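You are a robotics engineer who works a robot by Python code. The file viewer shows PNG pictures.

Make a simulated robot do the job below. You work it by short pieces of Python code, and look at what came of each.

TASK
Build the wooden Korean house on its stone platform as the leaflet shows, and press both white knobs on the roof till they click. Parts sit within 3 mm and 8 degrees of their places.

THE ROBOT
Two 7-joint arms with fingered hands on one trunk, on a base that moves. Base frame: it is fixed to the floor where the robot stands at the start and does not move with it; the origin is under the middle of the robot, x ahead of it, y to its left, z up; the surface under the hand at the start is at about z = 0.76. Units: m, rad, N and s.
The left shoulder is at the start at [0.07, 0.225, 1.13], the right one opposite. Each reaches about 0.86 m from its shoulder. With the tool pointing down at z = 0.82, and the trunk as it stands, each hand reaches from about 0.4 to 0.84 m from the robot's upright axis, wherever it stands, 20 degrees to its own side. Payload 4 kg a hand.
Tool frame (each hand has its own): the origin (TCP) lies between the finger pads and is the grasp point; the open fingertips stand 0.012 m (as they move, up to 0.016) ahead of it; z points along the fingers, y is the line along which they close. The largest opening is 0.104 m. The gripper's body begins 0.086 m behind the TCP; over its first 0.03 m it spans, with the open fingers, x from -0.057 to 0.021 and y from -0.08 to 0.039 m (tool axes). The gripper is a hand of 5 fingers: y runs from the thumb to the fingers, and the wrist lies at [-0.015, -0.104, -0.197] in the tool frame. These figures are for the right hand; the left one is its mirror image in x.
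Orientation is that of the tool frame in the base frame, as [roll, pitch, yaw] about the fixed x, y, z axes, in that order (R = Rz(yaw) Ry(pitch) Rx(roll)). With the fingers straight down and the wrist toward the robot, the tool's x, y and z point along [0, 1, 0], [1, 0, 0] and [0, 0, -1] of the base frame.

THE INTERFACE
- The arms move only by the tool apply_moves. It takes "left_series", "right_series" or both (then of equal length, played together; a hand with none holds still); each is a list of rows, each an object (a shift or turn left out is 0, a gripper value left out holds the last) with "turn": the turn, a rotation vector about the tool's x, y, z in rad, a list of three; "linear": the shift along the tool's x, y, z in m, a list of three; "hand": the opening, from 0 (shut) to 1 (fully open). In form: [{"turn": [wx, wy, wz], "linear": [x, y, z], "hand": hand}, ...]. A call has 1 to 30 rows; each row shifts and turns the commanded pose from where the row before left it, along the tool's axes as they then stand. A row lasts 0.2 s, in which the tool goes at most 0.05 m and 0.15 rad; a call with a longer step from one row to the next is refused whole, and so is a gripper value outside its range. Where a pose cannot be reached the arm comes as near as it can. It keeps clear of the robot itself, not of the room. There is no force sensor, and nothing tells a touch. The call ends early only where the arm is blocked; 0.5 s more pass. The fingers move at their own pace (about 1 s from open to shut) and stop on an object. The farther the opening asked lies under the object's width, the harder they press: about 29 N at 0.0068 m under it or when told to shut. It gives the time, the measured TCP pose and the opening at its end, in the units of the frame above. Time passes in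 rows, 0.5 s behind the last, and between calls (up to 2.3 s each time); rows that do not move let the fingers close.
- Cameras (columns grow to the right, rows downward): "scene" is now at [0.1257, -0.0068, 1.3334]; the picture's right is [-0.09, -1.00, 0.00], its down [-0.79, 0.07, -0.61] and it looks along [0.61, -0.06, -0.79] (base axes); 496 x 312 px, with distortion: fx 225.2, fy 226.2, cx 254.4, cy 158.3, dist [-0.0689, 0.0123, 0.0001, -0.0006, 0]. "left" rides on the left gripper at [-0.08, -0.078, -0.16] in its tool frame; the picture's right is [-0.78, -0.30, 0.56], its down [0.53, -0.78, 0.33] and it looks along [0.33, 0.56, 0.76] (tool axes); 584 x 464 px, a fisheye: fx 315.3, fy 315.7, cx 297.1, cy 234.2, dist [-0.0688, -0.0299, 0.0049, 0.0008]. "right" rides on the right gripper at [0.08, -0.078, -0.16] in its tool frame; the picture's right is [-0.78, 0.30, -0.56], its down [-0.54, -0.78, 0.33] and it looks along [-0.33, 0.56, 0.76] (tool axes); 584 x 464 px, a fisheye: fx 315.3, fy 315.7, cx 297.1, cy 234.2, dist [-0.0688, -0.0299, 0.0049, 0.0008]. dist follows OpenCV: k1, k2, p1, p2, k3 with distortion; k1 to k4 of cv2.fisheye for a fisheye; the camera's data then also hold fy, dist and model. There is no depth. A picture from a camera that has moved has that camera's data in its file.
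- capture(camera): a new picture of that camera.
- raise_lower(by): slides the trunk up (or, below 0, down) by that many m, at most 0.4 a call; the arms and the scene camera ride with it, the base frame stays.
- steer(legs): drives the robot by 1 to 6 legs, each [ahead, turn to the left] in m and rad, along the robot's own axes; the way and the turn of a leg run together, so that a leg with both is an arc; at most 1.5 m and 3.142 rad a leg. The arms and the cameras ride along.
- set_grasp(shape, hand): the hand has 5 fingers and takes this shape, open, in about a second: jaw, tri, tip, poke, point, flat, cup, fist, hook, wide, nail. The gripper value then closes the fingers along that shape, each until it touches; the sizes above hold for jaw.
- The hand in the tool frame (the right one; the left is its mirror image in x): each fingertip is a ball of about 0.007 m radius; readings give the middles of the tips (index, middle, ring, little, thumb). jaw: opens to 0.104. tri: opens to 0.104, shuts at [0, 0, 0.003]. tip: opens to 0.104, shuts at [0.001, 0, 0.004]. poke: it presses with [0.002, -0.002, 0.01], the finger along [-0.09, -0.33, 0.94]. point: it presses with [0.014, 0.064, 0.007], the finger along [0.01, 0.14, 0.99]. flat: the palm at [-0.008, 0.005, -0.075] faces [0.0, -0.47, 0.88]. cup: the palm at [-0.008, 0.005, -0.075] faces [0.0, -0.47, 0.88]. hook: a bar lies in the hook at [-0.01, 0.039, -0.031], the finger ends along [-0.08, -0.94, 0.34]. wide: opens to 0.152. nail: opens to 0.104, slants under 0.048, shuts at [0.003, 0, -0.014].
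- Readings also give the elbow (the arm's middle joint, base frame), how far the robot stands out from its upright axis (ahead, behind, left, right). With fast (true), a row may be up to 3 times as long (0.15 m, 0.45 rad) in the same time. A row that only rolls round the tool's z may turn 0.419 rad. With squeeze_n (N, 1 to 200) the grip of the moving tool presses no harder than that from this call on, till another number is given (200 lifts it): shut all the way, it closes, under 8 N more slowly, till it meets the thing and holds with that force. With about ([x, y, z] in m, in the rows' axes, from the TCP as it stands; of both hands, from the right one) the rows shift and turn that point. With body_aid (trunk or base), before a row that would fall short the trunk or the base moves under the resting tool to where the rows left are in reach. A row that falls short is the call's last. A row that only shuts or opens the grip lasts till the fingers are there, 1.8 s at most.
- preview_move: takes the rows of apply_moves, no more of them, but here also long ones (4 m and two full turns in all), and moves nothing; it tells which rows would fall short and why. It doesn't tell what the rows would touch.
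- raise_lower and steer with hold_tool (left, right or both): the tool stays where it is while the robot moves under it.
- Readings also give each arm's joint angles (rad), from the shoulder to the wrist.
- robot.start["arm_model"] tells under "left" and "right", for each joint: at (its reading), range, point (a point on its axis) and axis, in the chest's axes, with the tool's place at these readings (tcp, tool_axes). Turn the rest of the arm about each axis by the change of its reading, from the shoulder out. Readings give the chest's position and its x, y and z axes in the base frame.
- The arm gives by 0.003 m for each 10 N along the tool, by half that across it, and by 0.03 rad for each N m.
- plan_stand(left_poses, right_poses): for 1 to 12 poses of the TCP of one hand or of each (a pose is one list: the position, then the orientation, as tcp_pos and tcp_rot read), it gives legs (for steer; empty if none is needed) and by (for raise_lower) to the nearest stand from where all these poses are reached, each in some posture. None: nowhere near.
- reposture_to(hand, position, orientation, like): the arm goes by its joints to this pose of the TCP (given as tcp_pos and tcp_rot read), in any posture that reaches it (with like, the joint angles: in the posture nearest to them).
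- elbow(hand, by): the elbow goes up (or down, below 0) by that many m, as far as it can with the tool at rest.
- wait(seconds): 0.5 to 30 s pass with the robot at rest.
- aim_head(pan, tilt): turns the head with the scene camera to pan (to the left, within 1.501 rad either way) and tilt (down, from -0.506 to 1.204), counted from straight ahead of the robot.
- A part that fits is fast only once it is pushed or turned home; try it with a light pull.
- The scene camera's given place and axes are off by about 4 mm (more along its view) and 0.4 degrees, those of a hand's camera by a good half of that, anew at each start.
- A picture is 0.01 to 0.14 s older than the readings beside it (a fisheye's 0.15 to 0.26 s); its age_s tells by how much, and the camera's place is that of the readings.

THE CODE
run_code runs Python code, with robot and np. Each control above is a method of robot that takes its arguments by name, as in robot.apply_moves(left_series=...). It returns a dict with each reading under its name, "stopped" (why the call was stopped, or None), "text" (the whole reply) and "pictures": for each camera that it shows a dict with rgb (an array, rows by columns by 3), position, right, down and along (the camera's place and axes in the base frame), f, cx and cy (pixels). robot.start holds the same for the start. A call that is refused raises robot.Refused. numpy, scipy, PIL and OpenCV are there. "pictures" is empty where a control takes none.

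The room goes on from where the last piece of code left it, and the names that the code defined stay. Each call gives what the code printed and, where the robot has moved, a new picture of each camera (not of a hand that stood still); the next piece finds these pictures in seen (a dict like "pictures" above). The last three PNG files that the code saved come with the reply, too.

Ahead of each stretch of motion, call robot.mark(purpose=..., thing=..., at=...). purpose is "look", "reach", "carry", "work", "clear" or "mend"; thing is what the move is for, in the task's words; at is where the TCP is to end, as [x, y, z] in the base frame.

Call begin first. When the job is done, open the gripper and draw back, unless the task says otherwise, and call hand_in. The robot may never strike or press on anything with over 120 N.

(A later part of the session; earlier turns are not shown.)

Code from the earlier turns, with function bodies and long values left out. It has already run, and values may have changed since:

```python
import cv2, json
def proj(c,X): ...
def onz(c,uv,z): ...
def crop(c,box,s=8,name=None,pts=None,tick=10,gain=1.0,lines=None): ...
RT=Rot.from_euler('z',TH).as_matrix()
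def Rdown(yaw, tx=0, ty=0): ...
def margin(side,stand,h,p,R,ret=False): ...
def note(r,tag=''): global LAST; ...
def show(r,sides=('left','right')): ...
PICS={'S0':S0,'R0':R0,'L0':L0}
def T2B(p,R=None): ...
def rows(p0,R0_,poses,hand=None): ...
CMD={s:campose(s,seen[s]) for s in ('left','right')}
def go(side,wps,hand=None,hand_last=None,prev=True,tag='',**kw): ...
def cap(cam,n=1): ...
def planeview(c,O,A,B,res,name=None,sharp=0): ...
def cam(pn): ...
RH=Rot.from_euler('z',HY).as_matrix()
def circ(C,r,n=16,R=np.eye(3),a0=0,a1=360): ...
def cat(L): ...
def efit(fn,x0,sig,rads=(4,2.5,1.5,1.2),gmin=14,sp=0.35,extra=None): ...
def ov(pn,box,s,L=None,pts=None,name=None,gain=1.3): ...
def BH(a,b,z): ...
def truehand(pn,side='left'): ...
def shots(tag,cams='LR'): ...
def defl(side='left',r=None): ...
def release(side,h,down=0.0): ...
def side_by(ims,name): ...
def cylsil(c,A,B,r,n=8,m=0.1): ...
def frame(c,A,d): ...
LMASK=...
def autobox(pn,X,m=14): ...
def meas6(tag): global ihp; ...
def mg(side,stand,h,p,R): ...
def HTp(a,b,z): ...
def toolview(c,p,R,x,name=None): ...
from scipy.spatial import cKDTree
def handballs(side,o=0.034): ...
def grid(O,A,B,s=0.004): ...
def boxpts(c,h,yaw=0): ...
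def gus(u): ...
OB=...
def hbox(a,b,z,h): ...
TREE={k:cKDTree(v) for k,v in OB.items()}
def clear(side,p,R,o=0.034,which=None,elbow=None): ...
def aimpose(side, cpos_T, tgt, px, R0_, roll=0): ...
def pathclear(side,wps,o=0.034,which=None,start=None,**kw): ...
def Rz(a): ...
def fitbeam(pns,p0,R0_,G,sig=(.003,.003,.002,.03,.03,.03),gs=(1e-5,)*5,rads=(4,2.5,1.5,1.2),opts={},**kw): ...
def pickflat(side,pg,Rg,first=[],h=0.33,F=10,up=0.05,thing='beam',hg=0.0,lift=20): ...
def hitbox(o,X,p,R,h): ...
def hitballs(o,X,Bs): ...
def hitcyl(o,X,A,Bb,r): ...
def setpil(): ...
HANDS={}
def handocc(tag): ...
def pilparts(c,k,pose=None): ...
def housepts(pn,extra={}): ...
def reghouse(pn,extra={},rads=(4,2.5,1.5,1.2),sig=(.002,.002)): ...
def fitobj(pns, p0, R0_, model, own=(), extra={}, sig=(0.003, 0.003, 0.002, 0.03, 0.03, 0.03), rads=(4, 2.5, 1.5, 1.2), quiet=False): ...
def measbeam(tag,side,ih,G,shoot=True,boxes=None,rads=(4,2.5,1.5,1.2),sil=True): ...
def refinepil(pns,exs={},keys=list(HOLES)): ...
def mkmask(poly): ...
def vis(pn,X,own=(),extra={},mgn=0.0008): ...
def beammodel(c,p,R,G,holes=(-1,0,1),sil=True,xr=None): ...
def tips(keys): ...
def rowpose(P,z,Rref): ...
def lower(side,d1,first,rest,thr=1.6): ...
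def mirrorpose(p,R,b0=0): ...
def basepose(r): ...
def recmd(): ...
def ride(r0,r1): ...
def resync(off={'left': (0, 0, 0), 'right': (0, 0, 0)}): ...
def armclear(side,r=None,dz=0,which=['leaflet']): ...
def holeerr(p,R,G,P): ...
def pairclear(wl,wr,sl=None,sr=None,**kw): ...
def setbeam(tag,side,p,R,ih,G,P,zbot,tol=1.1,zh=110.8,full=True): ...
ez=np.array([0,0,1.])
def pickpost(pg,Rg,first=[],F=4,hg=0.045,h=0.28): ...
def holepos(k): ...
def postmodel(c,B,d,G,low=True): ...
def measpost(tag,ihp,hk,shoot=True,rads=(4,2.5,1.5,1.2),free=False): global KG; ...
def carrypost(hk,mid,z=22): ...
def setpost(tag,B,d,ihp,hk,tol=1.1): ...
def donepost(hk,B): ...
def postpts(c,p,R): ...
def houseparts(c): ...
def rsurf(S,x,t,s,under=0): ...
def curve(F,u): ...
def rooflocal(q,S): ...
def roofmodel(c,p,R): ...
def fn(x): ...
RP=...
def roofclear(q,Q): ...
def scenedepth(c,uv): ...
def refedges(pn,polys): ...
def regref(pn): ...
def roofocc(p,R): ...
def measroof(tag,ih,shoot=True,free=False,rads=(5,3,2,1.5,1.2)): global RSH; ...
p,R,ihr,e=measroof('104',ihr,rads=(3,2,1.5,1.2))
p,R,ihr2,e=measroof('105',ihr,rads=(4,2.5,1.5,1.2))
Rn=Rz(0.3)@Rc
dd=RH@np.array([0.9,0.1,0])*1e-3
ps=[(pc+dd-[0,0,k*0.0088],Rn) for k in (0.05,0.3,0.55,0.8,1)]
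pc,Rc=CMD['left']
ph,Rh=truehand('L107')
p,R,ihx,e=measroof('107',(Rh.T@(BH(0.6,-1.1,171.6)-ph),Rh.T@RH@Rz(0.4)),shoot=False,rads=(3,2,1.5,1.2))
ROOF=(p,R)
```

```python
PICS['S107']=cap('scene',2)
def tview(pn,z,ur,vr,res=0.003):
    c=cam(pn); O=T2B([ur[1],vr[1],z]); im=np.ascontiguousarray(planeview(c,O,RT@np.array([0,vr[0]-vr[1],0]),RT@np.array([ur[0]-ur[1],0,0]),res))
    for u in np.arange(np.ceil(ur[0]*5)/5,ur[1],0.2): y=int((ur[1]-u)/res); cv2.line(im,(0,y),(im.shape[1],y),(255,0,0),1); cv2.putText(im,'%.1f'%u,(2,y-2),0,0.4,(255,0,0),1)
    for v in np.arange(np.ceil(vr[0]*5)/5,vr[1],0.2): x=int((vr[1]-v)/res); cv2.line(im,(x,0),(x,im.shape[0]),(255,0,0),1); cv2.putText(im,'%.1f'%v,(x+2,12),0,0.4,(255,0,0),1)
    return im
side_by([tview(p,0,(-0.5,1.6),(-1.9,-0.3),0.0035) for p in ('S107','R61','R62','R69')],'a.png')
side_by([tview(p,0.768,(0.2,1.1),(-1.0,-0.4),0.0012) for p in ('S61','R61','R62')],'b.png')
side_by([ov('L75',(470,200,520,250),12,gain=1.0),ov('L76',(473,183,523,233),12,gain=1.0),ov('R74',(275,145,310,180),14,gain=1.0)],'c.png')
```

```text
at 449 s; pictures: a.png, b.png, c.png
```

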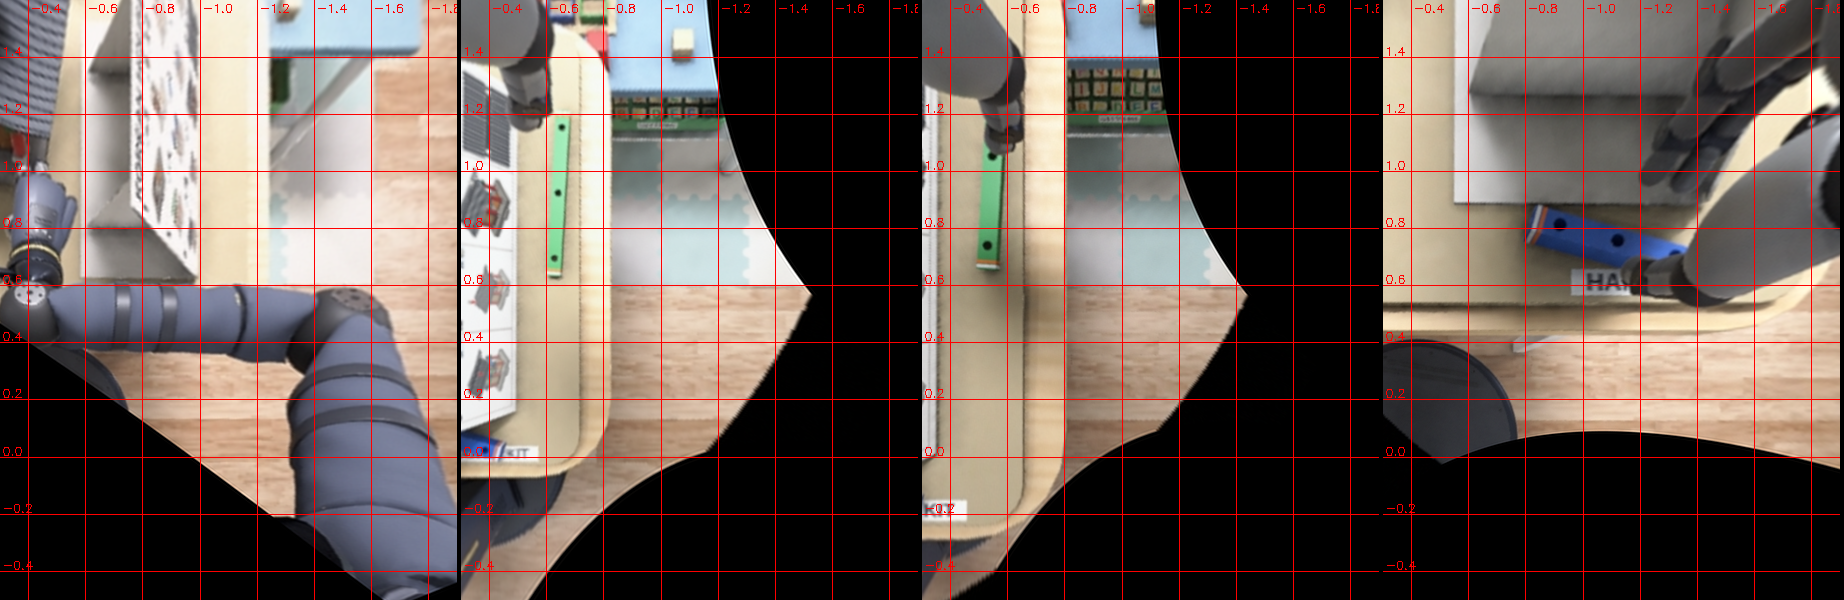

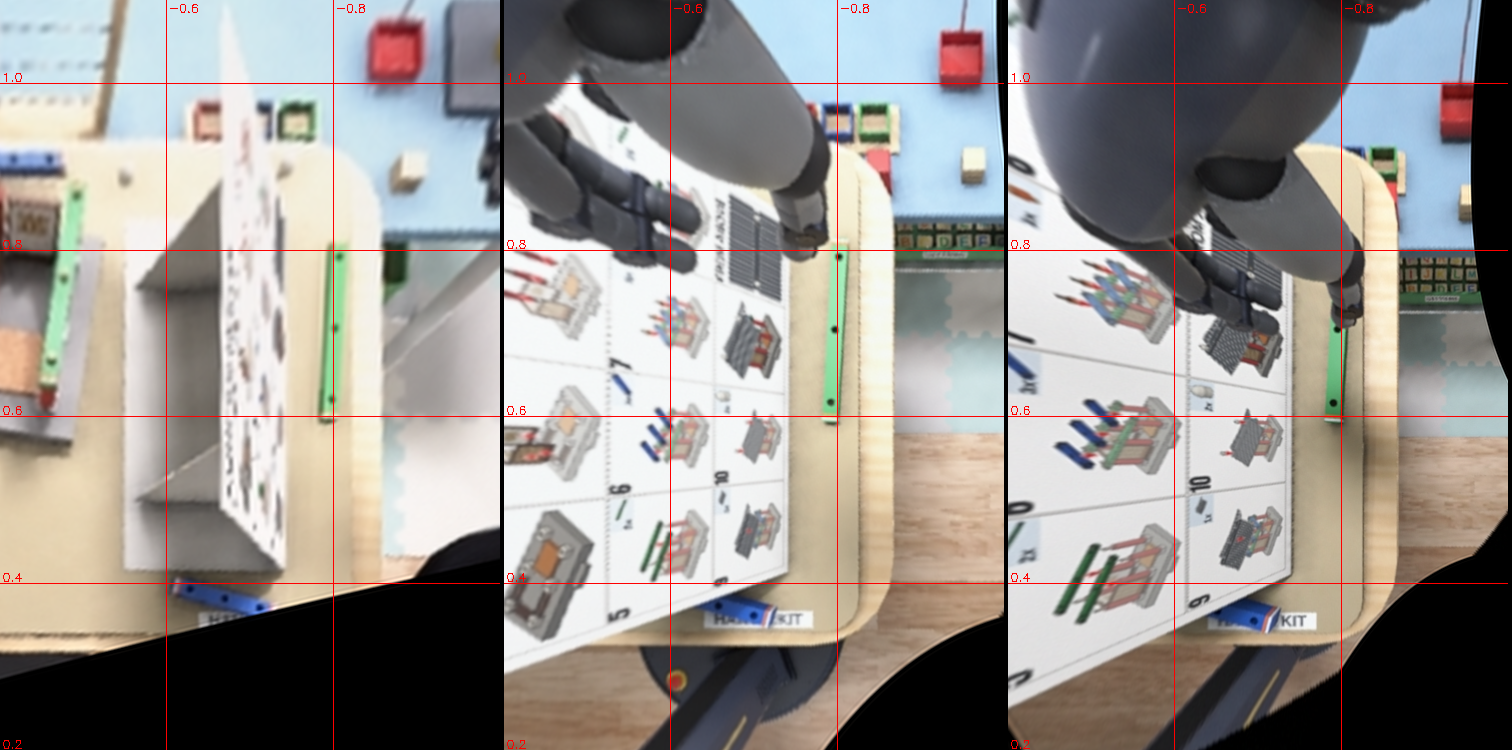

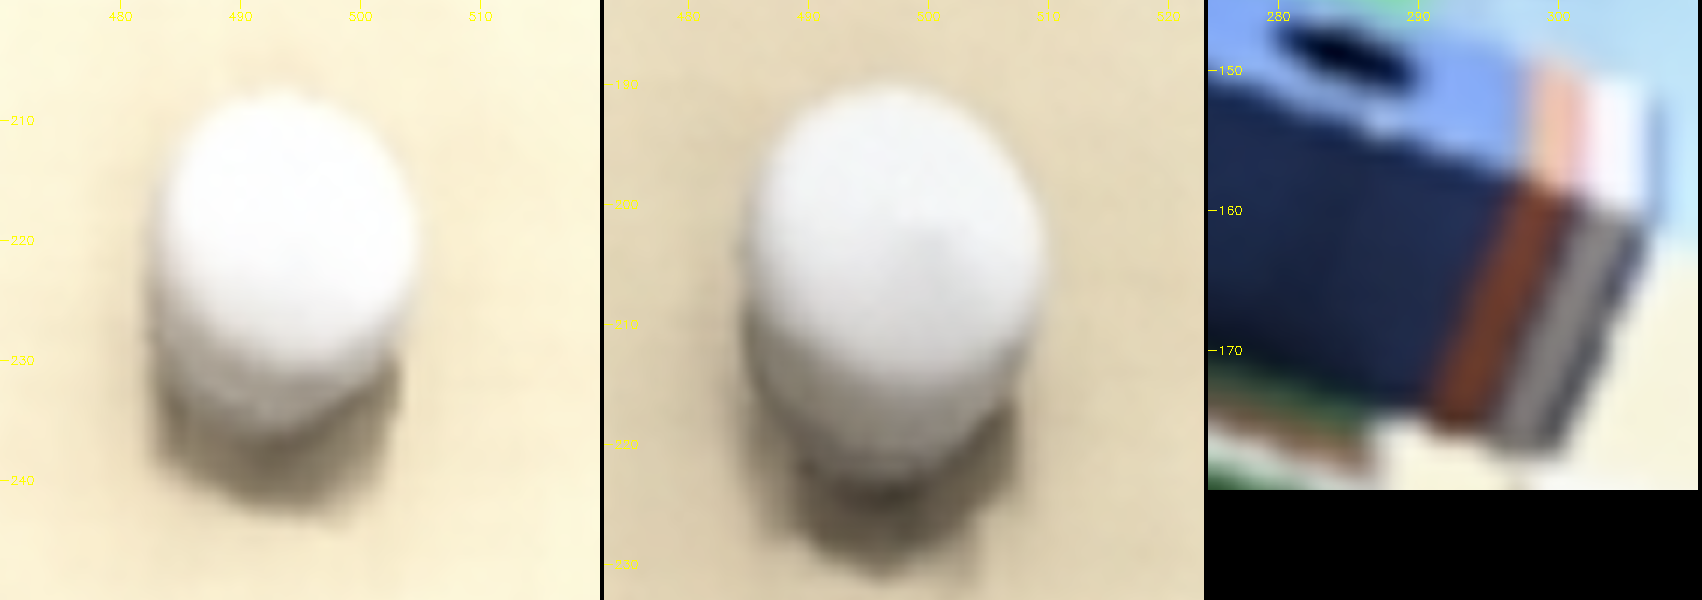

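```python
OB['roof']=(ROOF[0]+RP@ROOF[1].T)@RT; TREE['roof']=cKDTree(OB['roof'])
def knobmodel(c,B,d,G):
    r,hc,hd=G; F=frame(c,B,d); T=B+d*hc; v=c['position']-T; v/=np.linalg.norm(v); el=np.arcsin(np.clip(v@d,-1,1))
    L=cylsil(c,B,T,r,4,0.2)+[circ(B,r,9,F,-70,70)]
    up=d-(d@v)*v; up/=np.linalg.norm(up); sd=np.cross(v,up); bb=np.hypot(r*np.sin(el),hd*np.cos(el)); t=np.radians(np.linspace(-80,80,13))
    L.append((T+np.outer(np.cos(t)*bb,up)+np.outer(np.sin(t)*r,sd),(np.outer(-np.sin(t)*bb,up)+np.outer(np.cos(t)*r,sd))/np.hypot(np.sin(t)*bb,np.cos(t)*r)[:,None]))
    return L
pns=['L75','L76','L74','R54']; cs=[cam(p) for p in pns]; 
for c in cs: c['mask']=None
B0=T2B([0.883,-0.552,0.7677])
fn=lambda x:[(c,)+cat(knobmodel(c,B0+np.r_[x[3+2*i:][:2],0],ez,x[:3])) for i,c in enumerate(cs)]
x,sd,info=efit(fn,np.r_[.0075,.011,.007,np.zeros(8)],np.r_[.001,.003,.002,[.003]*8],(4,3,2,1.5,1.2),gmin=8); print(np.round(x*1e3,1),np.round(sd*1e3,1),info); NG=x[:3]
side_by([crop(c,autobox(pn,[B0,B0+ez*0.018],16),9,pts=X) for (c,X,_),pn in zip(fn(x),pns)],'a.png')
print('kn2',np.round(RT.T@onz(cam('L74'),(542,106.5),0.777),4),np.round(RT.T@onz(cam('L77'),(476,80),0.777),4))
PEG={k:RT.T@(ROOF[0]+ROOF[1]@np.array([s*.1055,0,0])) for k,s in (('n',-1),('f',1))}; print(PEG)
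OW=['leaflet','roof','house']
for stand in [(0.62,-1.06,90),(0.66,-1.06,90),(0.62,-1.02,90),(0.62,-1.06,80)]:
  for h in (1.32,):
    print(stand,h)
    for nm,pp,yaws in (('kn1',[0.883,-0.552,0.779],(120,135,150,165)),('kn2',[0.892,-0.742,0.779],(90,110,130)),('far',PEG['f']+[0,0,.012],(81,100,120)),('near',PEG['n']+[0,0,.012],(81,100,120))):
        o=[]
        for yaw in yaws:
            m=margin('right',stand,h,pp,Rdown(yaw),True); cl=clear('right',pp,Rdown(yaw),0.028,['leaflet']+(['roof'] if nm[0]=='k' else []),None if m==-1 else m[2])
            o.append((yaw,-1 if m==-1 else round(float(m[0]),2),{k:v[0] for k,v in cl.items()}))
        print('  ',nm,o)
```

```text
[ 9.2  7.9  4.5  1.2 -2.2  1.8 -0.6  4.2 -1.1  1.2  1.1] [0.1 0.8 1.2 0.1 0.1 0.1 0.1 0.2 0.2 0.6 0.3] [(27, 30, 0.29), (30, 30, 0.27), (29, 30, 0.09), (28, 30, 0.25)]
kn2 [ 0.8907 -0.7412  0.777 ] [ 0.8901 -0.7431  0.777 ]
{'n': array([ 0.58797344, -0.41246348,  0.98045933]), 'f': array([ 0.79695894, -0.44154989,  0.98066398])}
(0.62, -1.06, 90) 1.32
   kn1 [(120, 1.06, {'leaflet': 1}), (135, 1.01, {'leaflet': 18}), (150, 0.89, {'leaflet': 14}), (165, 0.76, {'leaflet': 12})]
   kn2 [(90, 0.51, {'leaflet': 32}), (110, 0.55, {'leaflet': 21}), (130, 0.62, {'leaflet': 11})]
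   far [(81, 0.86, {}), (100, 0.88, {}), (120, 0.96, {})]
   near [(81, 0.49, {}), (100, 0.58, {}), (120, 0.63, {})]
(0.66, -1.06, 90) 1.32
   kn1 [(120, 1.03, {'leaflet': 1}), (135, 1.05, {'leaflet': 18}), (150, 0.94, {'leaflet': 14}), (165, 0.81, {'leaflet': 12})]
   kn2 [(90, 0.49, {'leaflet': 32}), (110, 0.52, {'leaflet': 21}), (130, 0.58, {'leaflet': 11})]
   far [(81, 0.81, {}), (100, 0.89, {}), (120, 0.96, {})]
   near [(81, 0.36, {}), (100, 0.46, {}), (120, 0.52, {})]
(0.62, -1.02, 90) 1.32
   kn1 [(120, 0.93, {'leaflet': 1}), (135, 1.01, {'leaflet': 18}), (150, 1.05, {'leaflet': 14}), (165, 0.94, {'leaflet': 12})]
   kn2 [(90, 0.45, {'leaflet': 32}), (110, 0.5, {'leaflet': 21}), (130, 0.56, {'leaflet': 11})]
   far [(81, 0.7, {}), (100, 0.71, {}), (120, 0.78, {})]
   near [(81, 0.54, {}), (100, 0.64, {}), (120, 0.7, {})]
(0.62, -1.06, 80) 1.32
   kn1 [(120, 0.96, {'leaflet': 1}), (135, 0.85, {'leaflet': 18}), (150, 0.71, {'leaflet': 14}), (165, 0.55, {'leaflet': 12})]
   kn2 [(90, 0.57, {'leaflet': 32}), (110, 0.61, {'leaflet': 21}), (130, 0.69, {'leaflet': 11})]
   far [(81, 0.82, {}), (100, 0.88, {}), (120, 0.9, {})]
   near [(81, 0.21, {}), (100, 0.3, {}), (120, 0.35, {})]
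at 449 s; pictures: a.png
```

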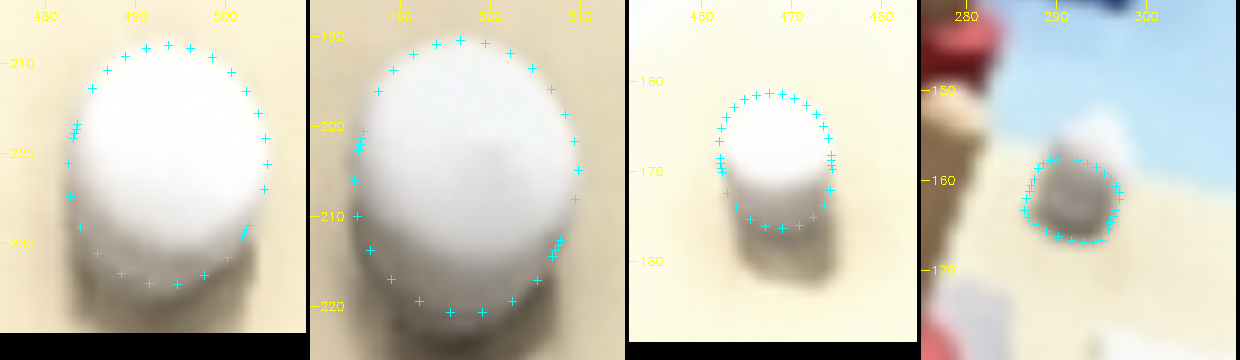

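```python
import inspect
shots('108','LRS')
from PIL import Image
for k in 'SLR': Image.fromarray(PICS[k+'108']['rgb']).resize((PICS[k+'108']['rgb'].shape[1]*2,PICS[k+'108']['rgb'].shape[0]*2),Image.LANCZOS).save(f'/tmp/{k}108.png')
show(LAST)
print(LAST['text'])
```

```text
left [0.7998, -0.1557, 1.0108] T [ 0.6939 -0.4271  1.0108] [3.133, 0.015, 0.22] 0.0388 q [0.625, 1.031, -0.429, 1.749, 1.642, -1.426, -0.763] elb [ 0.527 -0.104  1.12 ]
right [0.6188, -0.2605, 0.8774] T [ 0.4876 -0.4616  0.8774] [2.766, -0.331, 1.726] 0.0309 q [0.857, 0.042, -1.913, 1.951, -0.274, -1.541, 1.953] elb [ 0.284 -0.795  1.027]
t 449.3 [0.2665, -0.3805, -0.145] [0.2686, -0.381, 1.2509]
time: 449.3
left_tcp_pos: [0.7998, -0.1557, 1.0108]
left_tcp_rot: [3.133, 0.015, 0.22]
left_opening: 0.0388
left_shape: tri
left_fingertips: [[-0.0089, 0.0252, 0.0038], [0.0094, 0.0263, 0.0031], [0.024, -0.0071, -0.0546], [0.0362, -0.0091, -0.0623], [0.0005, -0.026, 0.0023]]
left_joint angles: [0.625, 1.031, -0.429, 1.749, 1.642, -1.426, -0.763]
left_elbow: [0.5299, 0.0879, 1.12]
right_tcp_pos: [0.6188, -0.2605, 0.8774]
right_tcp_rot: [2.766, -0.331, 1.726]
right_opening: 0.0309
right_shape: tri
right_fingertips: [[0.0082, 0.023, 0.0041], [-0.0086, 0.0231, 0.0042], [-0.0249, -0.0066, -0.0553], [-0.0364, -0.009, -0.0621], [0.0003, -0.0244, 0.0033]]
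right_joint angles: [0.857, 0.042, -1.913, 1.951, -0.274, -1.541, 1.953]
right_elbow: [0.5457, -0.6441, 1.0273]
trunk travel left (down, up): [-0.746, 0.194]
robot x, y, heading: [0.2665, -0.3805, -0.145]
stands out: [0.559, 0.27, 0.581, 0.308]
chest position: [0.2686, -0.381, 1.2509]
chest axes: [[0.9889, -0.1487, -0.0001], [0.1487, 0.9889, -0.0002], [0.0002, 0.0002, 1.0]]
head pan, tilt: [-0.091, 0.909]
at 449 s; pictures: scene, S108.png, L108.png, R108.png
```

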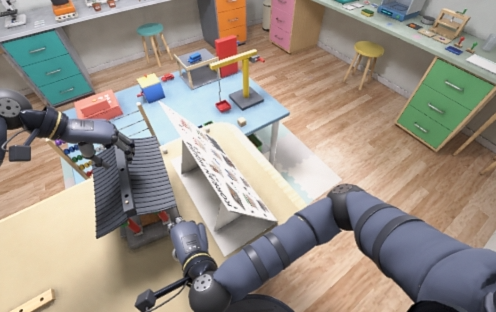

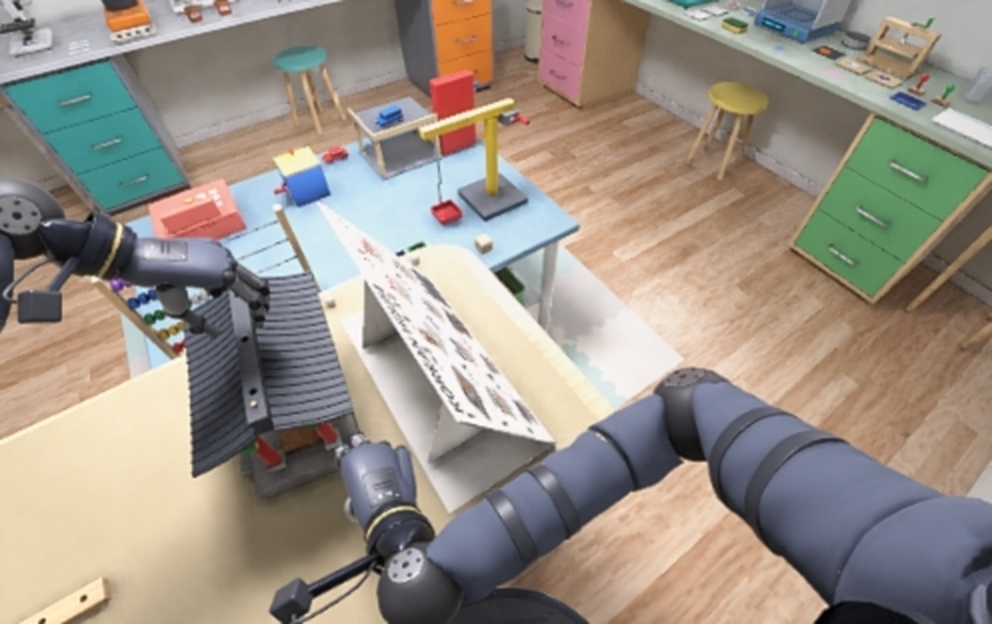

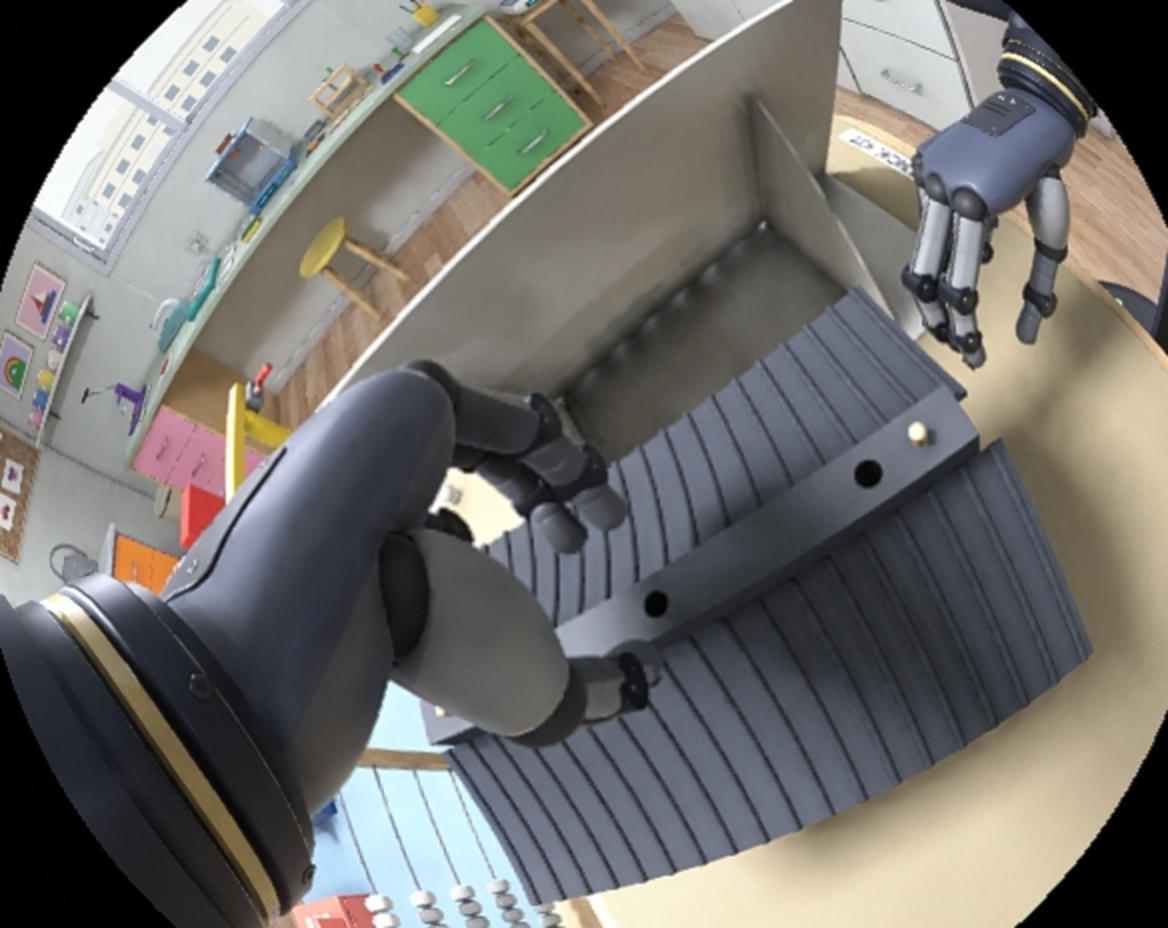

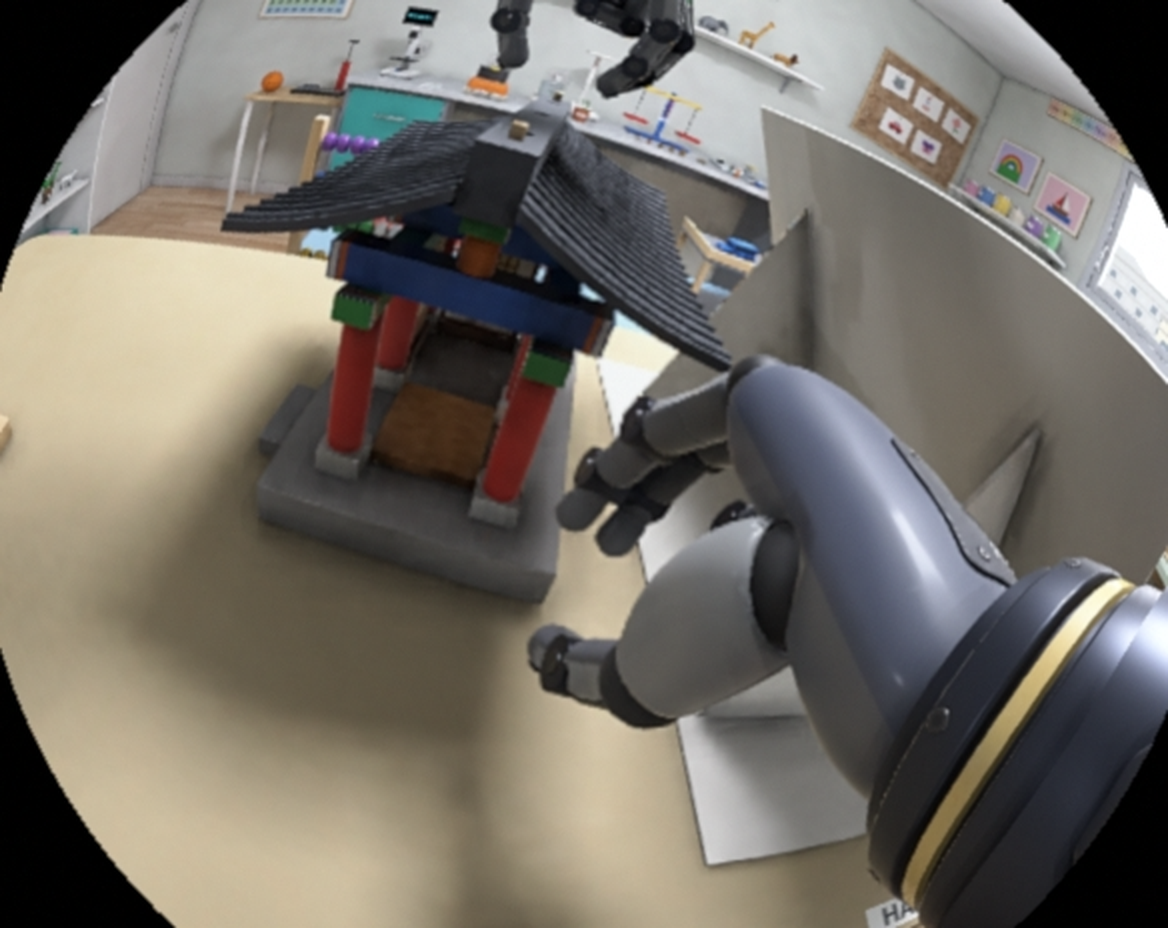

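```python
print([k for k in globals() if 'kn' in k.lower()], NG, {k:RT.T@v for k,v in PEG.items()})
K1=RT@np.array([0.884,-0.553,0.7677]); K2=RT@np.array([0.891,-0.742,0.7677])
for K,nm in((K1,'1'),(K2,'2')):
    L=[]
    for pn,c in PICS.items():
        uv=proj(c,K+[0,0,0.01]); H,W=c['rgb'].shape[:2]
        if 15<uv[0]<W-15 and 15<uv[1]<H-15 and (pn[0]=='S' or np.hypot(uv[0]-297,uv[1]-234)<300):
            L.append((round(np.linalg.norm(c['position']-K)/c['f']*1e3,2),pn))
    print(nm,sorted(L)[:60])
```

```text
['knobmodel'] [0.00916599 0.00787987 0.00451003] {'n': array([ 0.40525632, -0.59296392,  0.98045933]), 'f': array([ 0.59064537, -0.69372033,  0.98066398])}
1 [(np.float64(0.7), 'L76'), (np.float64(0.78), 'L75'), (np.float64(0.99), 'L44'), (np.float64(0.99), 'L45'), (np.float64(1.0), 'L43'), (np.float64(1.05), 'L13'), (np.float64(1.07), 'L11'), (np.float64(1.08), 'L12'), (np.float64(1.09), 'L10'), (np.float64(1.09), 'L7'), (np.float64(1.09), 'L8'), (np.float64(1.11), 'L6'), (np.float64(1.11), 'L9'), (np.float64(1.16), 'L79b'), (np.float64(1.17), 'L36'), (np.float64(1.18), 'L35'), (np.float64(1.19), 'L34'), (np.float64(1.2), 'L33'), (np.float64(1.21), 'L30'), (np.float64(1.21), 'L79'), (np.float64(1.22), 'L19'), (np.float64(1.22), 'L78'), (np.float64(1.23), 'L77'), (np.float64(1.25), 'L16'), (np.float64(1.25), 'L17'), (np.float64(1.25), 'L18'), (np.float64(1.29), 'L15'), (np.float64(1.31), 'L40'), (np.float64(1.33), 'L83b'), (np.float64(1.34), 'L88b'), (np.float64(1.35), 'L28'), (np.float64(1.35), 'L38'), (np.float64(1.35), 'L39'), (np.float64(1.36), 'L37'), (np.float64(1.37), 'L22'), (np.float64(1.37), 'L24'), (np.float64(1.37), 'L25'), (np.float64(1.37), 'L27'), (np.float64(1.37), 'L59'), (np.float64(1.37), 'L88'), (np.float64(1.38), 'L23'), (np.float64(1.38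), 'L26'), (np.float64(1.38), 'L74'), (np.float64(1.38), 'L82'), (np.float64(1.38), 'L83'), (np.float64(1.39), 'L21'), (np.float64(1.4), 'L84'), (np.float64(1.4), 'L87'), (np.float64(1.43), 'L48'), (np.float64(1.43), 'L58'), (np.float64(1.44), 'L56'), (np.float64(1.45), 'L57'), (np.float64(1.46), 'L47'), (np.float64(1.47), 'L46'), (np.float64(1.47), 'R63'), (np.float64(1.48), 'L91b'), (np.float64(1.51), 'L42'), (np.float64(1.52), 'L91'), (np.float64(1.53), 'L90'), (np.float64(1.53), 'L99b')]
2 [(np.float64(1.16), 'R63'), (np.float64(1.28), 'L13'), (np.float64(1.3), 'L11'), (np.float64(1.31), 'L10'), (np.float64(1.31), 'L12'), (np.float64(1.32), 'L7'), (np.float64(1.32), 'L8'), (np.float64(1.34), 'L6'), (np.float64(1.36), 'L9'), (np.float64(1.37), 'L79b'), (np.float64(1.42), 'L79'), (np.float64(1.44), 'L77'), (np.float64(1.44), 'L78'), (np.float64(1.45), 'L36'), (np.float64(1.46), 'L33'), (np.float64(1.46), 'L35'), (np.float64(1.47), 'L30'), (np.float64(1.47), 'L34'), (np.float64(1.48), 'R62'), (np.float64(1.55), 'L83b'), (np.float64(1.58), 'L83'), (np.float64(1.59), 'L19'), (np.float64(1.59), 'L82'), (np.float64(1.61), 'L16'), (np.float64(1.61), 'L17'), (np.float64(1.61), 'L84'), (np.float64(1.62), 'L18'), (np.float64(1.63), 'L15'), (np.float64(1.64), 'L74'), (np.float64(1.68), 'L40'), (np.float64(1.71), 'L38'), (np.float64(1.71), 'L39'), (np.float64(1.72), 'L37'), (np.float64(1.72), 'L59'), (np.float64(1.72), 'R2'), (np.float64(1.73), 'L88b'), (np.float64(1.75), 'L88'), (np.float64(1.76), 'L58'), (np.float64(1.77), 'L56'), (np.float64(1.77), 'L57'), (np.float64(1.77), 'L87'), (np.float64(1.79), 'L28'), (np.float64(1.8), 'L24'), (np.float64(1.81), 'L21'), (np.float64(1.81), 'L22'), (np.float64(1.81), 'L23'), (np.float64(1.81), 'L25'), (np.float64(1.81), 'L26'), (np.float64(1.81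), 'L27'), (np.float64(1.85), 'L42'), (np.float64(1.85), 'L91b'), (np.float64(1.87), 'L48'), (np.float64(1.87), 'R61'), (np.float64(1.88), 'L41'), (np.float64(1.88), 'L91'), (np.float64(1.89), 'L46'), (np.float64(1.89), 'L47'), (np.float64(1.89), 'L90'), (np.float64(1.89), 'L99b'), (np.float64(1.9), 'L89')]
at 449 s; pictures: none, as the robot has not moved
```

```python
def kc(pn,K,w=16,s=9):
    c=cam(pn); uv=proj(c,K+[0,0,0.01]); return crop(c,(uv[0]-w,uv[1]-w,uv[0]+w,uv[1]+w),s,gain=0.8)
def grid(ims,name,n=5):
    h=max(i.shape[0] for i in ims); w=max(i.shape[1] for i in ims)
    ims=[np.pad(i,((0,h-i.shape[0]+3),(0,w-i.shape[1]+3),(0,0))) for i in ims]
    while len(ims)%n: ims.append(np.zeros_like(ims[0]))
    Image.fromarray(np.vstack([np.hstack(ims[i:i+n]) for i in range(0,len(ims),n)])).save(name)
grid([kc(p,K1) for p in ['L76','L75','L44','L13','L79b','L36','L19','R54','R63','L30','R94','R99','S108','S107','L108']],'a.png')
grid([kc(p,K2) for p in ['R63','R62','R2','R61','S108','S107','S61','S53','S54','S74']],'b.png')
```

```text
at 449 s; pictures: a.png, b.png
```

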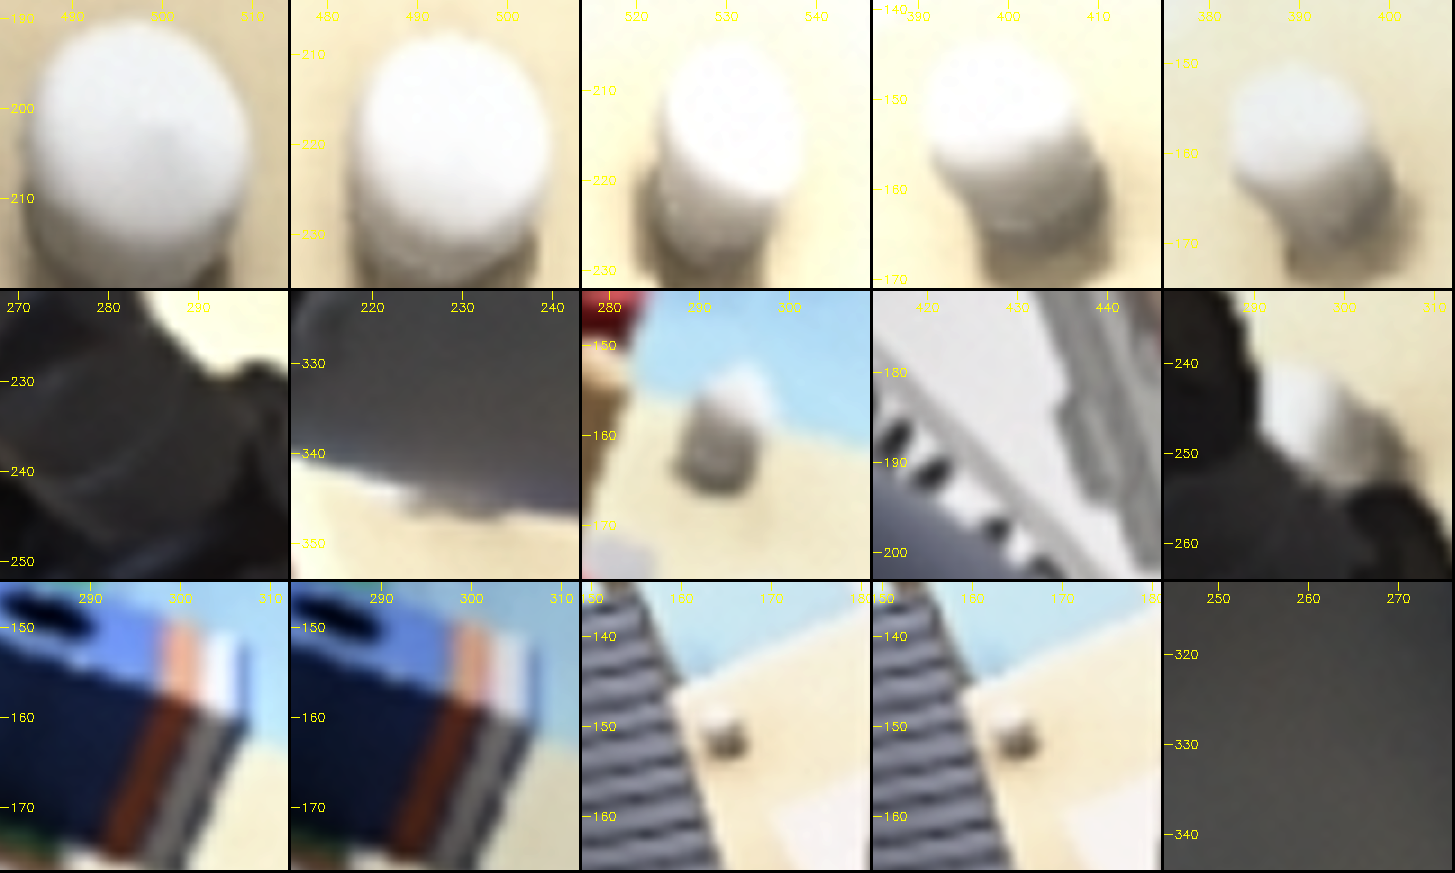

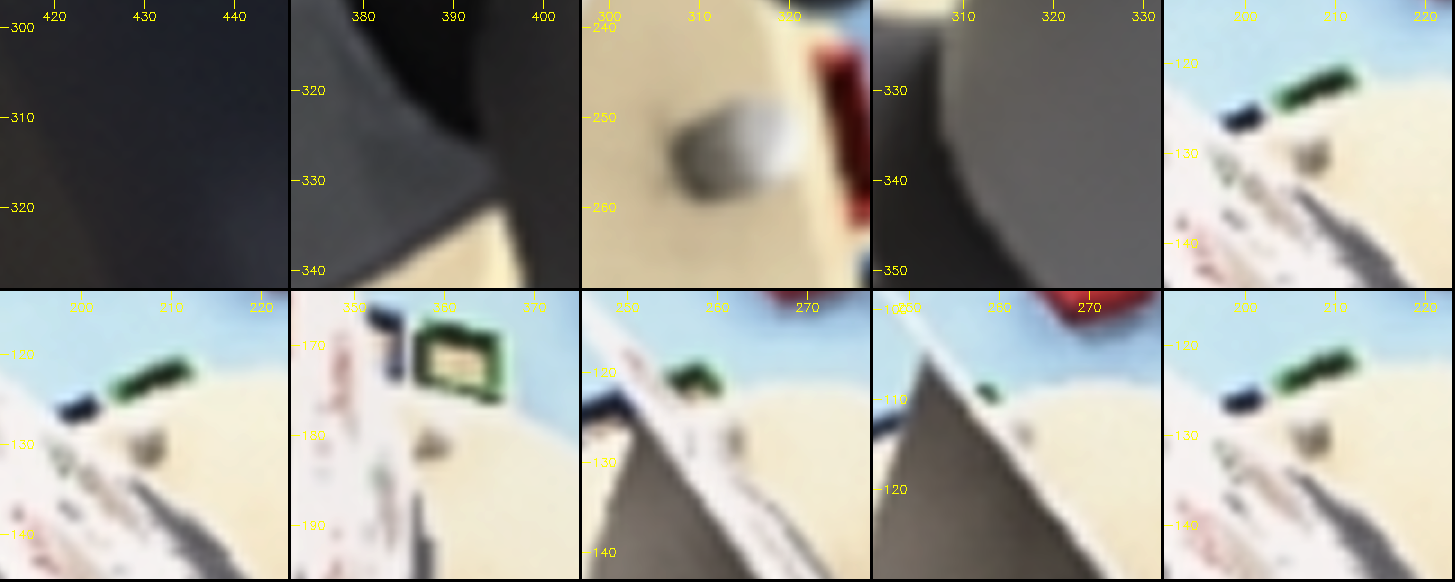

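```python
k1=np.array([0.884,-0.553,0.7677]); k2=np.array([0.891,-0.742,0.7677]); pf=RT.T@PEG['f']; pn_=RT.T@PEG['n']
WH=['leaflet','roof','house']
def ev(stand,h,p,yaw,o=0.034,tx=0,ty=0):
    R=Rdown(yaw,tx,ty); m=margin('right',stand,h,p,R,True)
    if m==-1 or m[0]<0: return None
    return round(float(m[0]),2),{k:v for k,v in clear('right',p,R,o,WH,elbow=m[2]).items()}
for stand,h in [((0.62,-1.06,90),1.32),((0.62,-1.06,90),1.27),((0.62,-1.08,80),1.30),((0.66,-1.08,90),1.30),((0.66,-1.08,100),1.30)]:
    print(stand,h)
    for y in (120,135,145,155,165): print('  k1',y,ev(stand,h,k1+[0,0,0.011],y))
    for y in (90,110,125,140): print('  k2',y,ev(stand,h,k2+[0,0,0.011],y))
    print('  f',[(y,ev(stand,h,pf+[0,0,0.011],y)[0] if ev(stand,h,pf+[0,0,0.011],y) else None) for y in (90,105,120,135,150)])
    print('  n',[(y,ev(stand,h,pn_+[0,0,0.011],y)[0] if ev(stand,h,pn_+[0,0,0.011],y) else None) for y in (90,105,120,135,150)])
```

```text
(0.62, -1.06, 90) 1.32
  k1 120 (1.06, {'leaflet': (3, (84, -85, -170)), 'house': (53, (8, 40, -33))})
  k1 135 (1.01, {'leaflet': (18, (8, 24, 4)), 'house': (48, (8, 40, -33))})
  k1 145 (0.93, {'leaflet': (14, (8, 24, 4)), 'house': (46, (8, 40, -33))})
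  k1 155 (0.85, {'leaflet': (11, (8, 24, 4)), 'house': (46, (8, 40, -33))})
  k1 165 (0.76, {'leaflet': (10, (8, 24, 4)), 'house': (46, (-9, 40, -33))})
  k2 90 (0.51, {'leaflet': (31, (8, 34, -66))})
  k2 110 (0.55, {'leaflet': (20, (8, 34, -66))})
  k2 125 (0.6, {'leaflet': (12, (8, 37, -49))})
  k2 140 (0.66, {'leaflet': (5, (8, 40, -33))})
  f [(90, 0.34), (105, 0.29), (120, 0.27), (135, 0.28), (150, 0.32)]
  n [(90, 0.11), (105, 0.19), (120, 0.27), (135, 0.32), (150, 0.35)]
(0.62, -1.06, 90) 1.27
  k1 120 (0.9, {'leaflet': (3, (84, -85, -170)), 'house': (53, (8, 40, -33))})
  k1 135 (0.99, {'leaflet': (18, (8, 24, 4)), 'house': (48, (8, 40, -33))})
  k1 145 (1.06, {'leaflet': (14, (8, 24, 4)), 'house': (46, (8, 40, -33))})
  k1 155 (1.02, {'leaflet': (11, (8, 24, 4)), 'house': (46, (8, 40, -33))})
  k1 165 (0.94, {'leaflet': (10, (8, 24, 4)), 'house': (46, (-9, 40, -33))})
  k2 90 (0.34, {'leaflet': (31, (8, 34, -66))})
  k2 110 (0.39, {'leaflet': (20, (8, 34, -66))})
  k2 125 (0.44, {'leaflet': (12, (8, 37, -49))})
  k2 140 (0.5, {'leaflet': (5, (8, 40, -33))})
  f [(90, 0.28), (105, 0.23), (120, 0.21), (135, 0.22), (150, 0.26)]
  n [(90, 0.11), (105, 0.19), (120, 0.27), (135, 0.32), (150, 0.36)]
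(0.62, -1.08, 80) 1.3
  k1 120 (0.94, {'leaflet': (3, (84, -85, -170)), 'house': (53, (8, 40, -33))})
  k1 135 (0.83, {'leaflet': (18, (8, 24, 4)), 'house': (48, (8, 40, -33))})
  k1 145 (0.74, {'leaflet': (14, (8, 24, 4)), 'house': (46, (8, 40, -33))})
  k1 155 (0.63, {'leaflet': (11, (8, 24, 4)), 'house': (46, (8, 40, -33))})
  k1 165 (0.51, {'leaflet': (10, (8, 24, 4)), 'house': (46, (-9, 40, -33))})
  k2 90 (0.54, {'leaflet': (31, (8, 34, -66))})
  k2 110 (0.59, {'leaflet': (20, (8, 34, -66))})
  k2 125 (0.65, {'leaflet': (12, (8, 37, -49))})
  k2 140 (0.72, {'leaflet': (5, (8, 40, -33))})
  f [(90, 0.43), (105, 0.43), (120, 0.42), (135, 0.44), (150, 0.49)]
  n [(90, None), (105, None), (120, 0.05), (135, 0.1), (150, 0.11)]
(0.66, -1.08, 90) 1.3
  k1 120 (1.03, {'leaflet': (3, (84, -85, -170)), 'house': (53, (8, 40, -33))})
  k1 135 (1.04, {'leaflet': (18, (8, 24, 4)), 'house': (48, (8, 40, -33))})
  k1 145 (0.97, {'leaflet': (14, (8, 24, 4)), 'house': (46, (8, 40, -33))})
  k1 155 (0.89, {'leaflet': (11, (8, 24, 4)), 'house': (46, (8, 40, -33))})
  k1 165 (0.79, {'leaflet': (10, (8, 24, 4)), 'house': (46, (-9, 40, -33))})
  k2 90 (0.45, {'leaflet': (31, (8, 34, -66))})
  k2 110 (0.49, {'leaflet': (20, (8, 34, -66))})
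  k2 125 (0.53, {'leaflet': (12, (8, 37, -49))})
  k2 140 (0.59, {'leaflet': (5, (8, 40, -33))})
  f [(90, 0.42), (105, 0.41), (120, 0.38), (135, 0.39), (150, 0.43)]
  n [(90, None), (105, 0.06), (120, 0.13), (135, 0.19), (150, 0.22)]
(0.66, -1.08, 100) 1.3
  k1 120 (0.91, {'leaflet': (3, (84, -85, -170)), 'house': (53, (8, 40, -33))})
  k1 135 (0.99, {'leaflet': (18, (8, 24, 4)), 'house': (48, (8, 40, -33))})
  k1 145 (1.06, {'leaflet': (14, (8, 24, 4)), 'house': (46, (8, 40, -33))})
  k1 155 (1.03, {'leaflet': (11, (8, 24, 4)), 'house': (46, (8, 40, -33))})
  k1 165 (0.95, {'leaflet': (10, (8, 24, 4)), 'house': (46, (-9, 40, -33))})
  k2 90 (0.4, {'leaflet': (31, (8, 34, -66))})
  k2 110 (0.43, {'leaflet': (20, (8, 34, -66))})
  k2 125 (0.48, {'leaflet': (12, (8, 37, -49))})
  k2 140 (0.53, {'leaflet': (5, (8, 40, -33))})
  f [(90, 0.34), (105, 0.29), (120, 0.26), (135, 0.26), (150, 0.29)]
  n [(90, 0.19), (105, 0.28), (120, 0.36), (135, 0.42), (150, 0.45)]
at 449 s; pictures: none, as the robot has not moved
```

```python
pf=PEG['f'].copy(); pn_=PEG['n'].copy(); print(pf,pn_)
for stand,h in [((0.62,-1.06,90),1.32),((0.62,-1.06,90),1.36),((0.62,-1.08,80),1.32),((0.62,-1.06,75),1.34),((0.60,-1.08,70),1.34)]:
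    print(stand,h,'k1',[ev(stand,h,k1+[0,0,0.011],y) and ev(stand,h,k1+[0,0,0.011],y)[0] for y in (125,135)],'k2',ev(stand,h,k2+[0,0,0.011],90))
    print('  f',[(y,ev(stand,h,pf+[0,0,0.011],y)[0] if ev(stand,h,pf+[0,0,0.011],y) else None) for y in (90,105,120,135,150)])
    print('  n',[(y,ev(stand,h,pn_+[0,0,0.011],y)[0] if ev(stand,h,pn_+[0,0,0.011],y) else None) for y in (90,105,120,135,150)])
    print('  cross',[(z,mg('right',stand,h,[0.85,-0.6,z],Rdown(110)),mg('right',stand,h,[0.89,-0.74,z],Rdown(90))) for z in (0.95,1.0,1.05,1.1)])
print(LMASK if not isinstance(LMASK,np.ndarray) else LMASK.shape)
```

```text
[ 0.79695894 -0.44154989  0.98066398] [ 0.58797344 -0.41246348  0.98045933]
(0.62, -1.06, 90) 1.32 k1 [1.08, 1.01] k2 (0.51, {'leaflet': (31, (8, 34, -66))})
  f [(90, 0.87), (105, 0.89), (120, 0.96), (135, 1.06), (150, 0.98)]
  n [(90, 0.53), (105, 0.59), (120, 0.63), (135, 0.64), (150, 0.62)]
  cross [(0.95, 0.39, -0.01), (1.0, 0.31, -0.12), (1.05, 0.26, -0.21), (1.1, 0.23, -0.25)]
(0.62, -1.06, 90) 1.36 k1 [0.92, 0.85] k2 (0.65, {'leaflet': (31, (8, 34, -66))})
  f [(90, 0.92), (105, 0.95), (120, 1.02), (135, 1.05), (150, 0.92)]
  n [(90, 0.51), (105, 0.57), (120, 0.61), (135, 0.62), (150, 0.59)]
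  cross [(0.95, 0.47, 0.1), (1.0, 0.38, -0.03), (1.05, 0.3, -0.14), (1.1, 0.25, -0.22)]
(0.62, -1.08, 80) 1.32 k1 [0.84, 0.76] k2 (0.61, {'leaflet': (31, (8, 34, -66))})
  f [(90, 0.81), (105, 0.84), (120, 0.85), (135, 0.78), (150, 0.61)]
  n [(90, 0.2), (105, 0.26), (120, 0.28), (135, 0.26), (150, 0.04)]
  cross [(0.95, 0.59, 0.13), (1.0, 0.52, 0.03), (1.05, 0.47, -0.04), (1.1, 0.44, -0.08)]
(0.62, -1.06, 75) 1.34 k1 [0.76, 0.67] k2 (0.68, {'leaflet': (31, (8, 34, -66))})
  f [(90, 0.71), (105, 0.74), (120, 0.75), (135, 0.72), (150, 0.57)]
  n [(90, 0.09), (105, 0.15), (120, 0.18), (135, 0.15), (150, None)]
  cross [(0.95, 0.63, 0.17), (1.0, 0.54, 0.07), (1.05, 0.48, -0.02), (1.1, 0.45, -0.07)]
(0.6, -1.08, 70) 1.34 k1 [0.5, 0.37] k2 (0.78, {'leaflet': (31, (8, 34, -66))})
  f [(90, 0.56), (105, 0.58), (120, 0.57), (135, 0.43), (150, 0.12)]
  n [(90, None), (105, None), (120, None), (135, None), (150, None)]
  cross [(0.95, 0.79, 0.29), (1.0, 0.71, 0.2), (1.05, 0.65, 0.12), (1.1, 0.62, 0.08)]
[[(0, 464), (0, 290), (120, 220), (205, 178), (240, 192), (288, 215), (312, 245), (320, 265), (313, 277), (290, 268), (262, 266), (258, 285), (280, 305), (305, 297), (322, 303), (325, 320), (312, 335), (270, 358), (200, 345), (160, 420), (160, 464)]]
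at 449 s; pictures: none, as the robot has not moved
```

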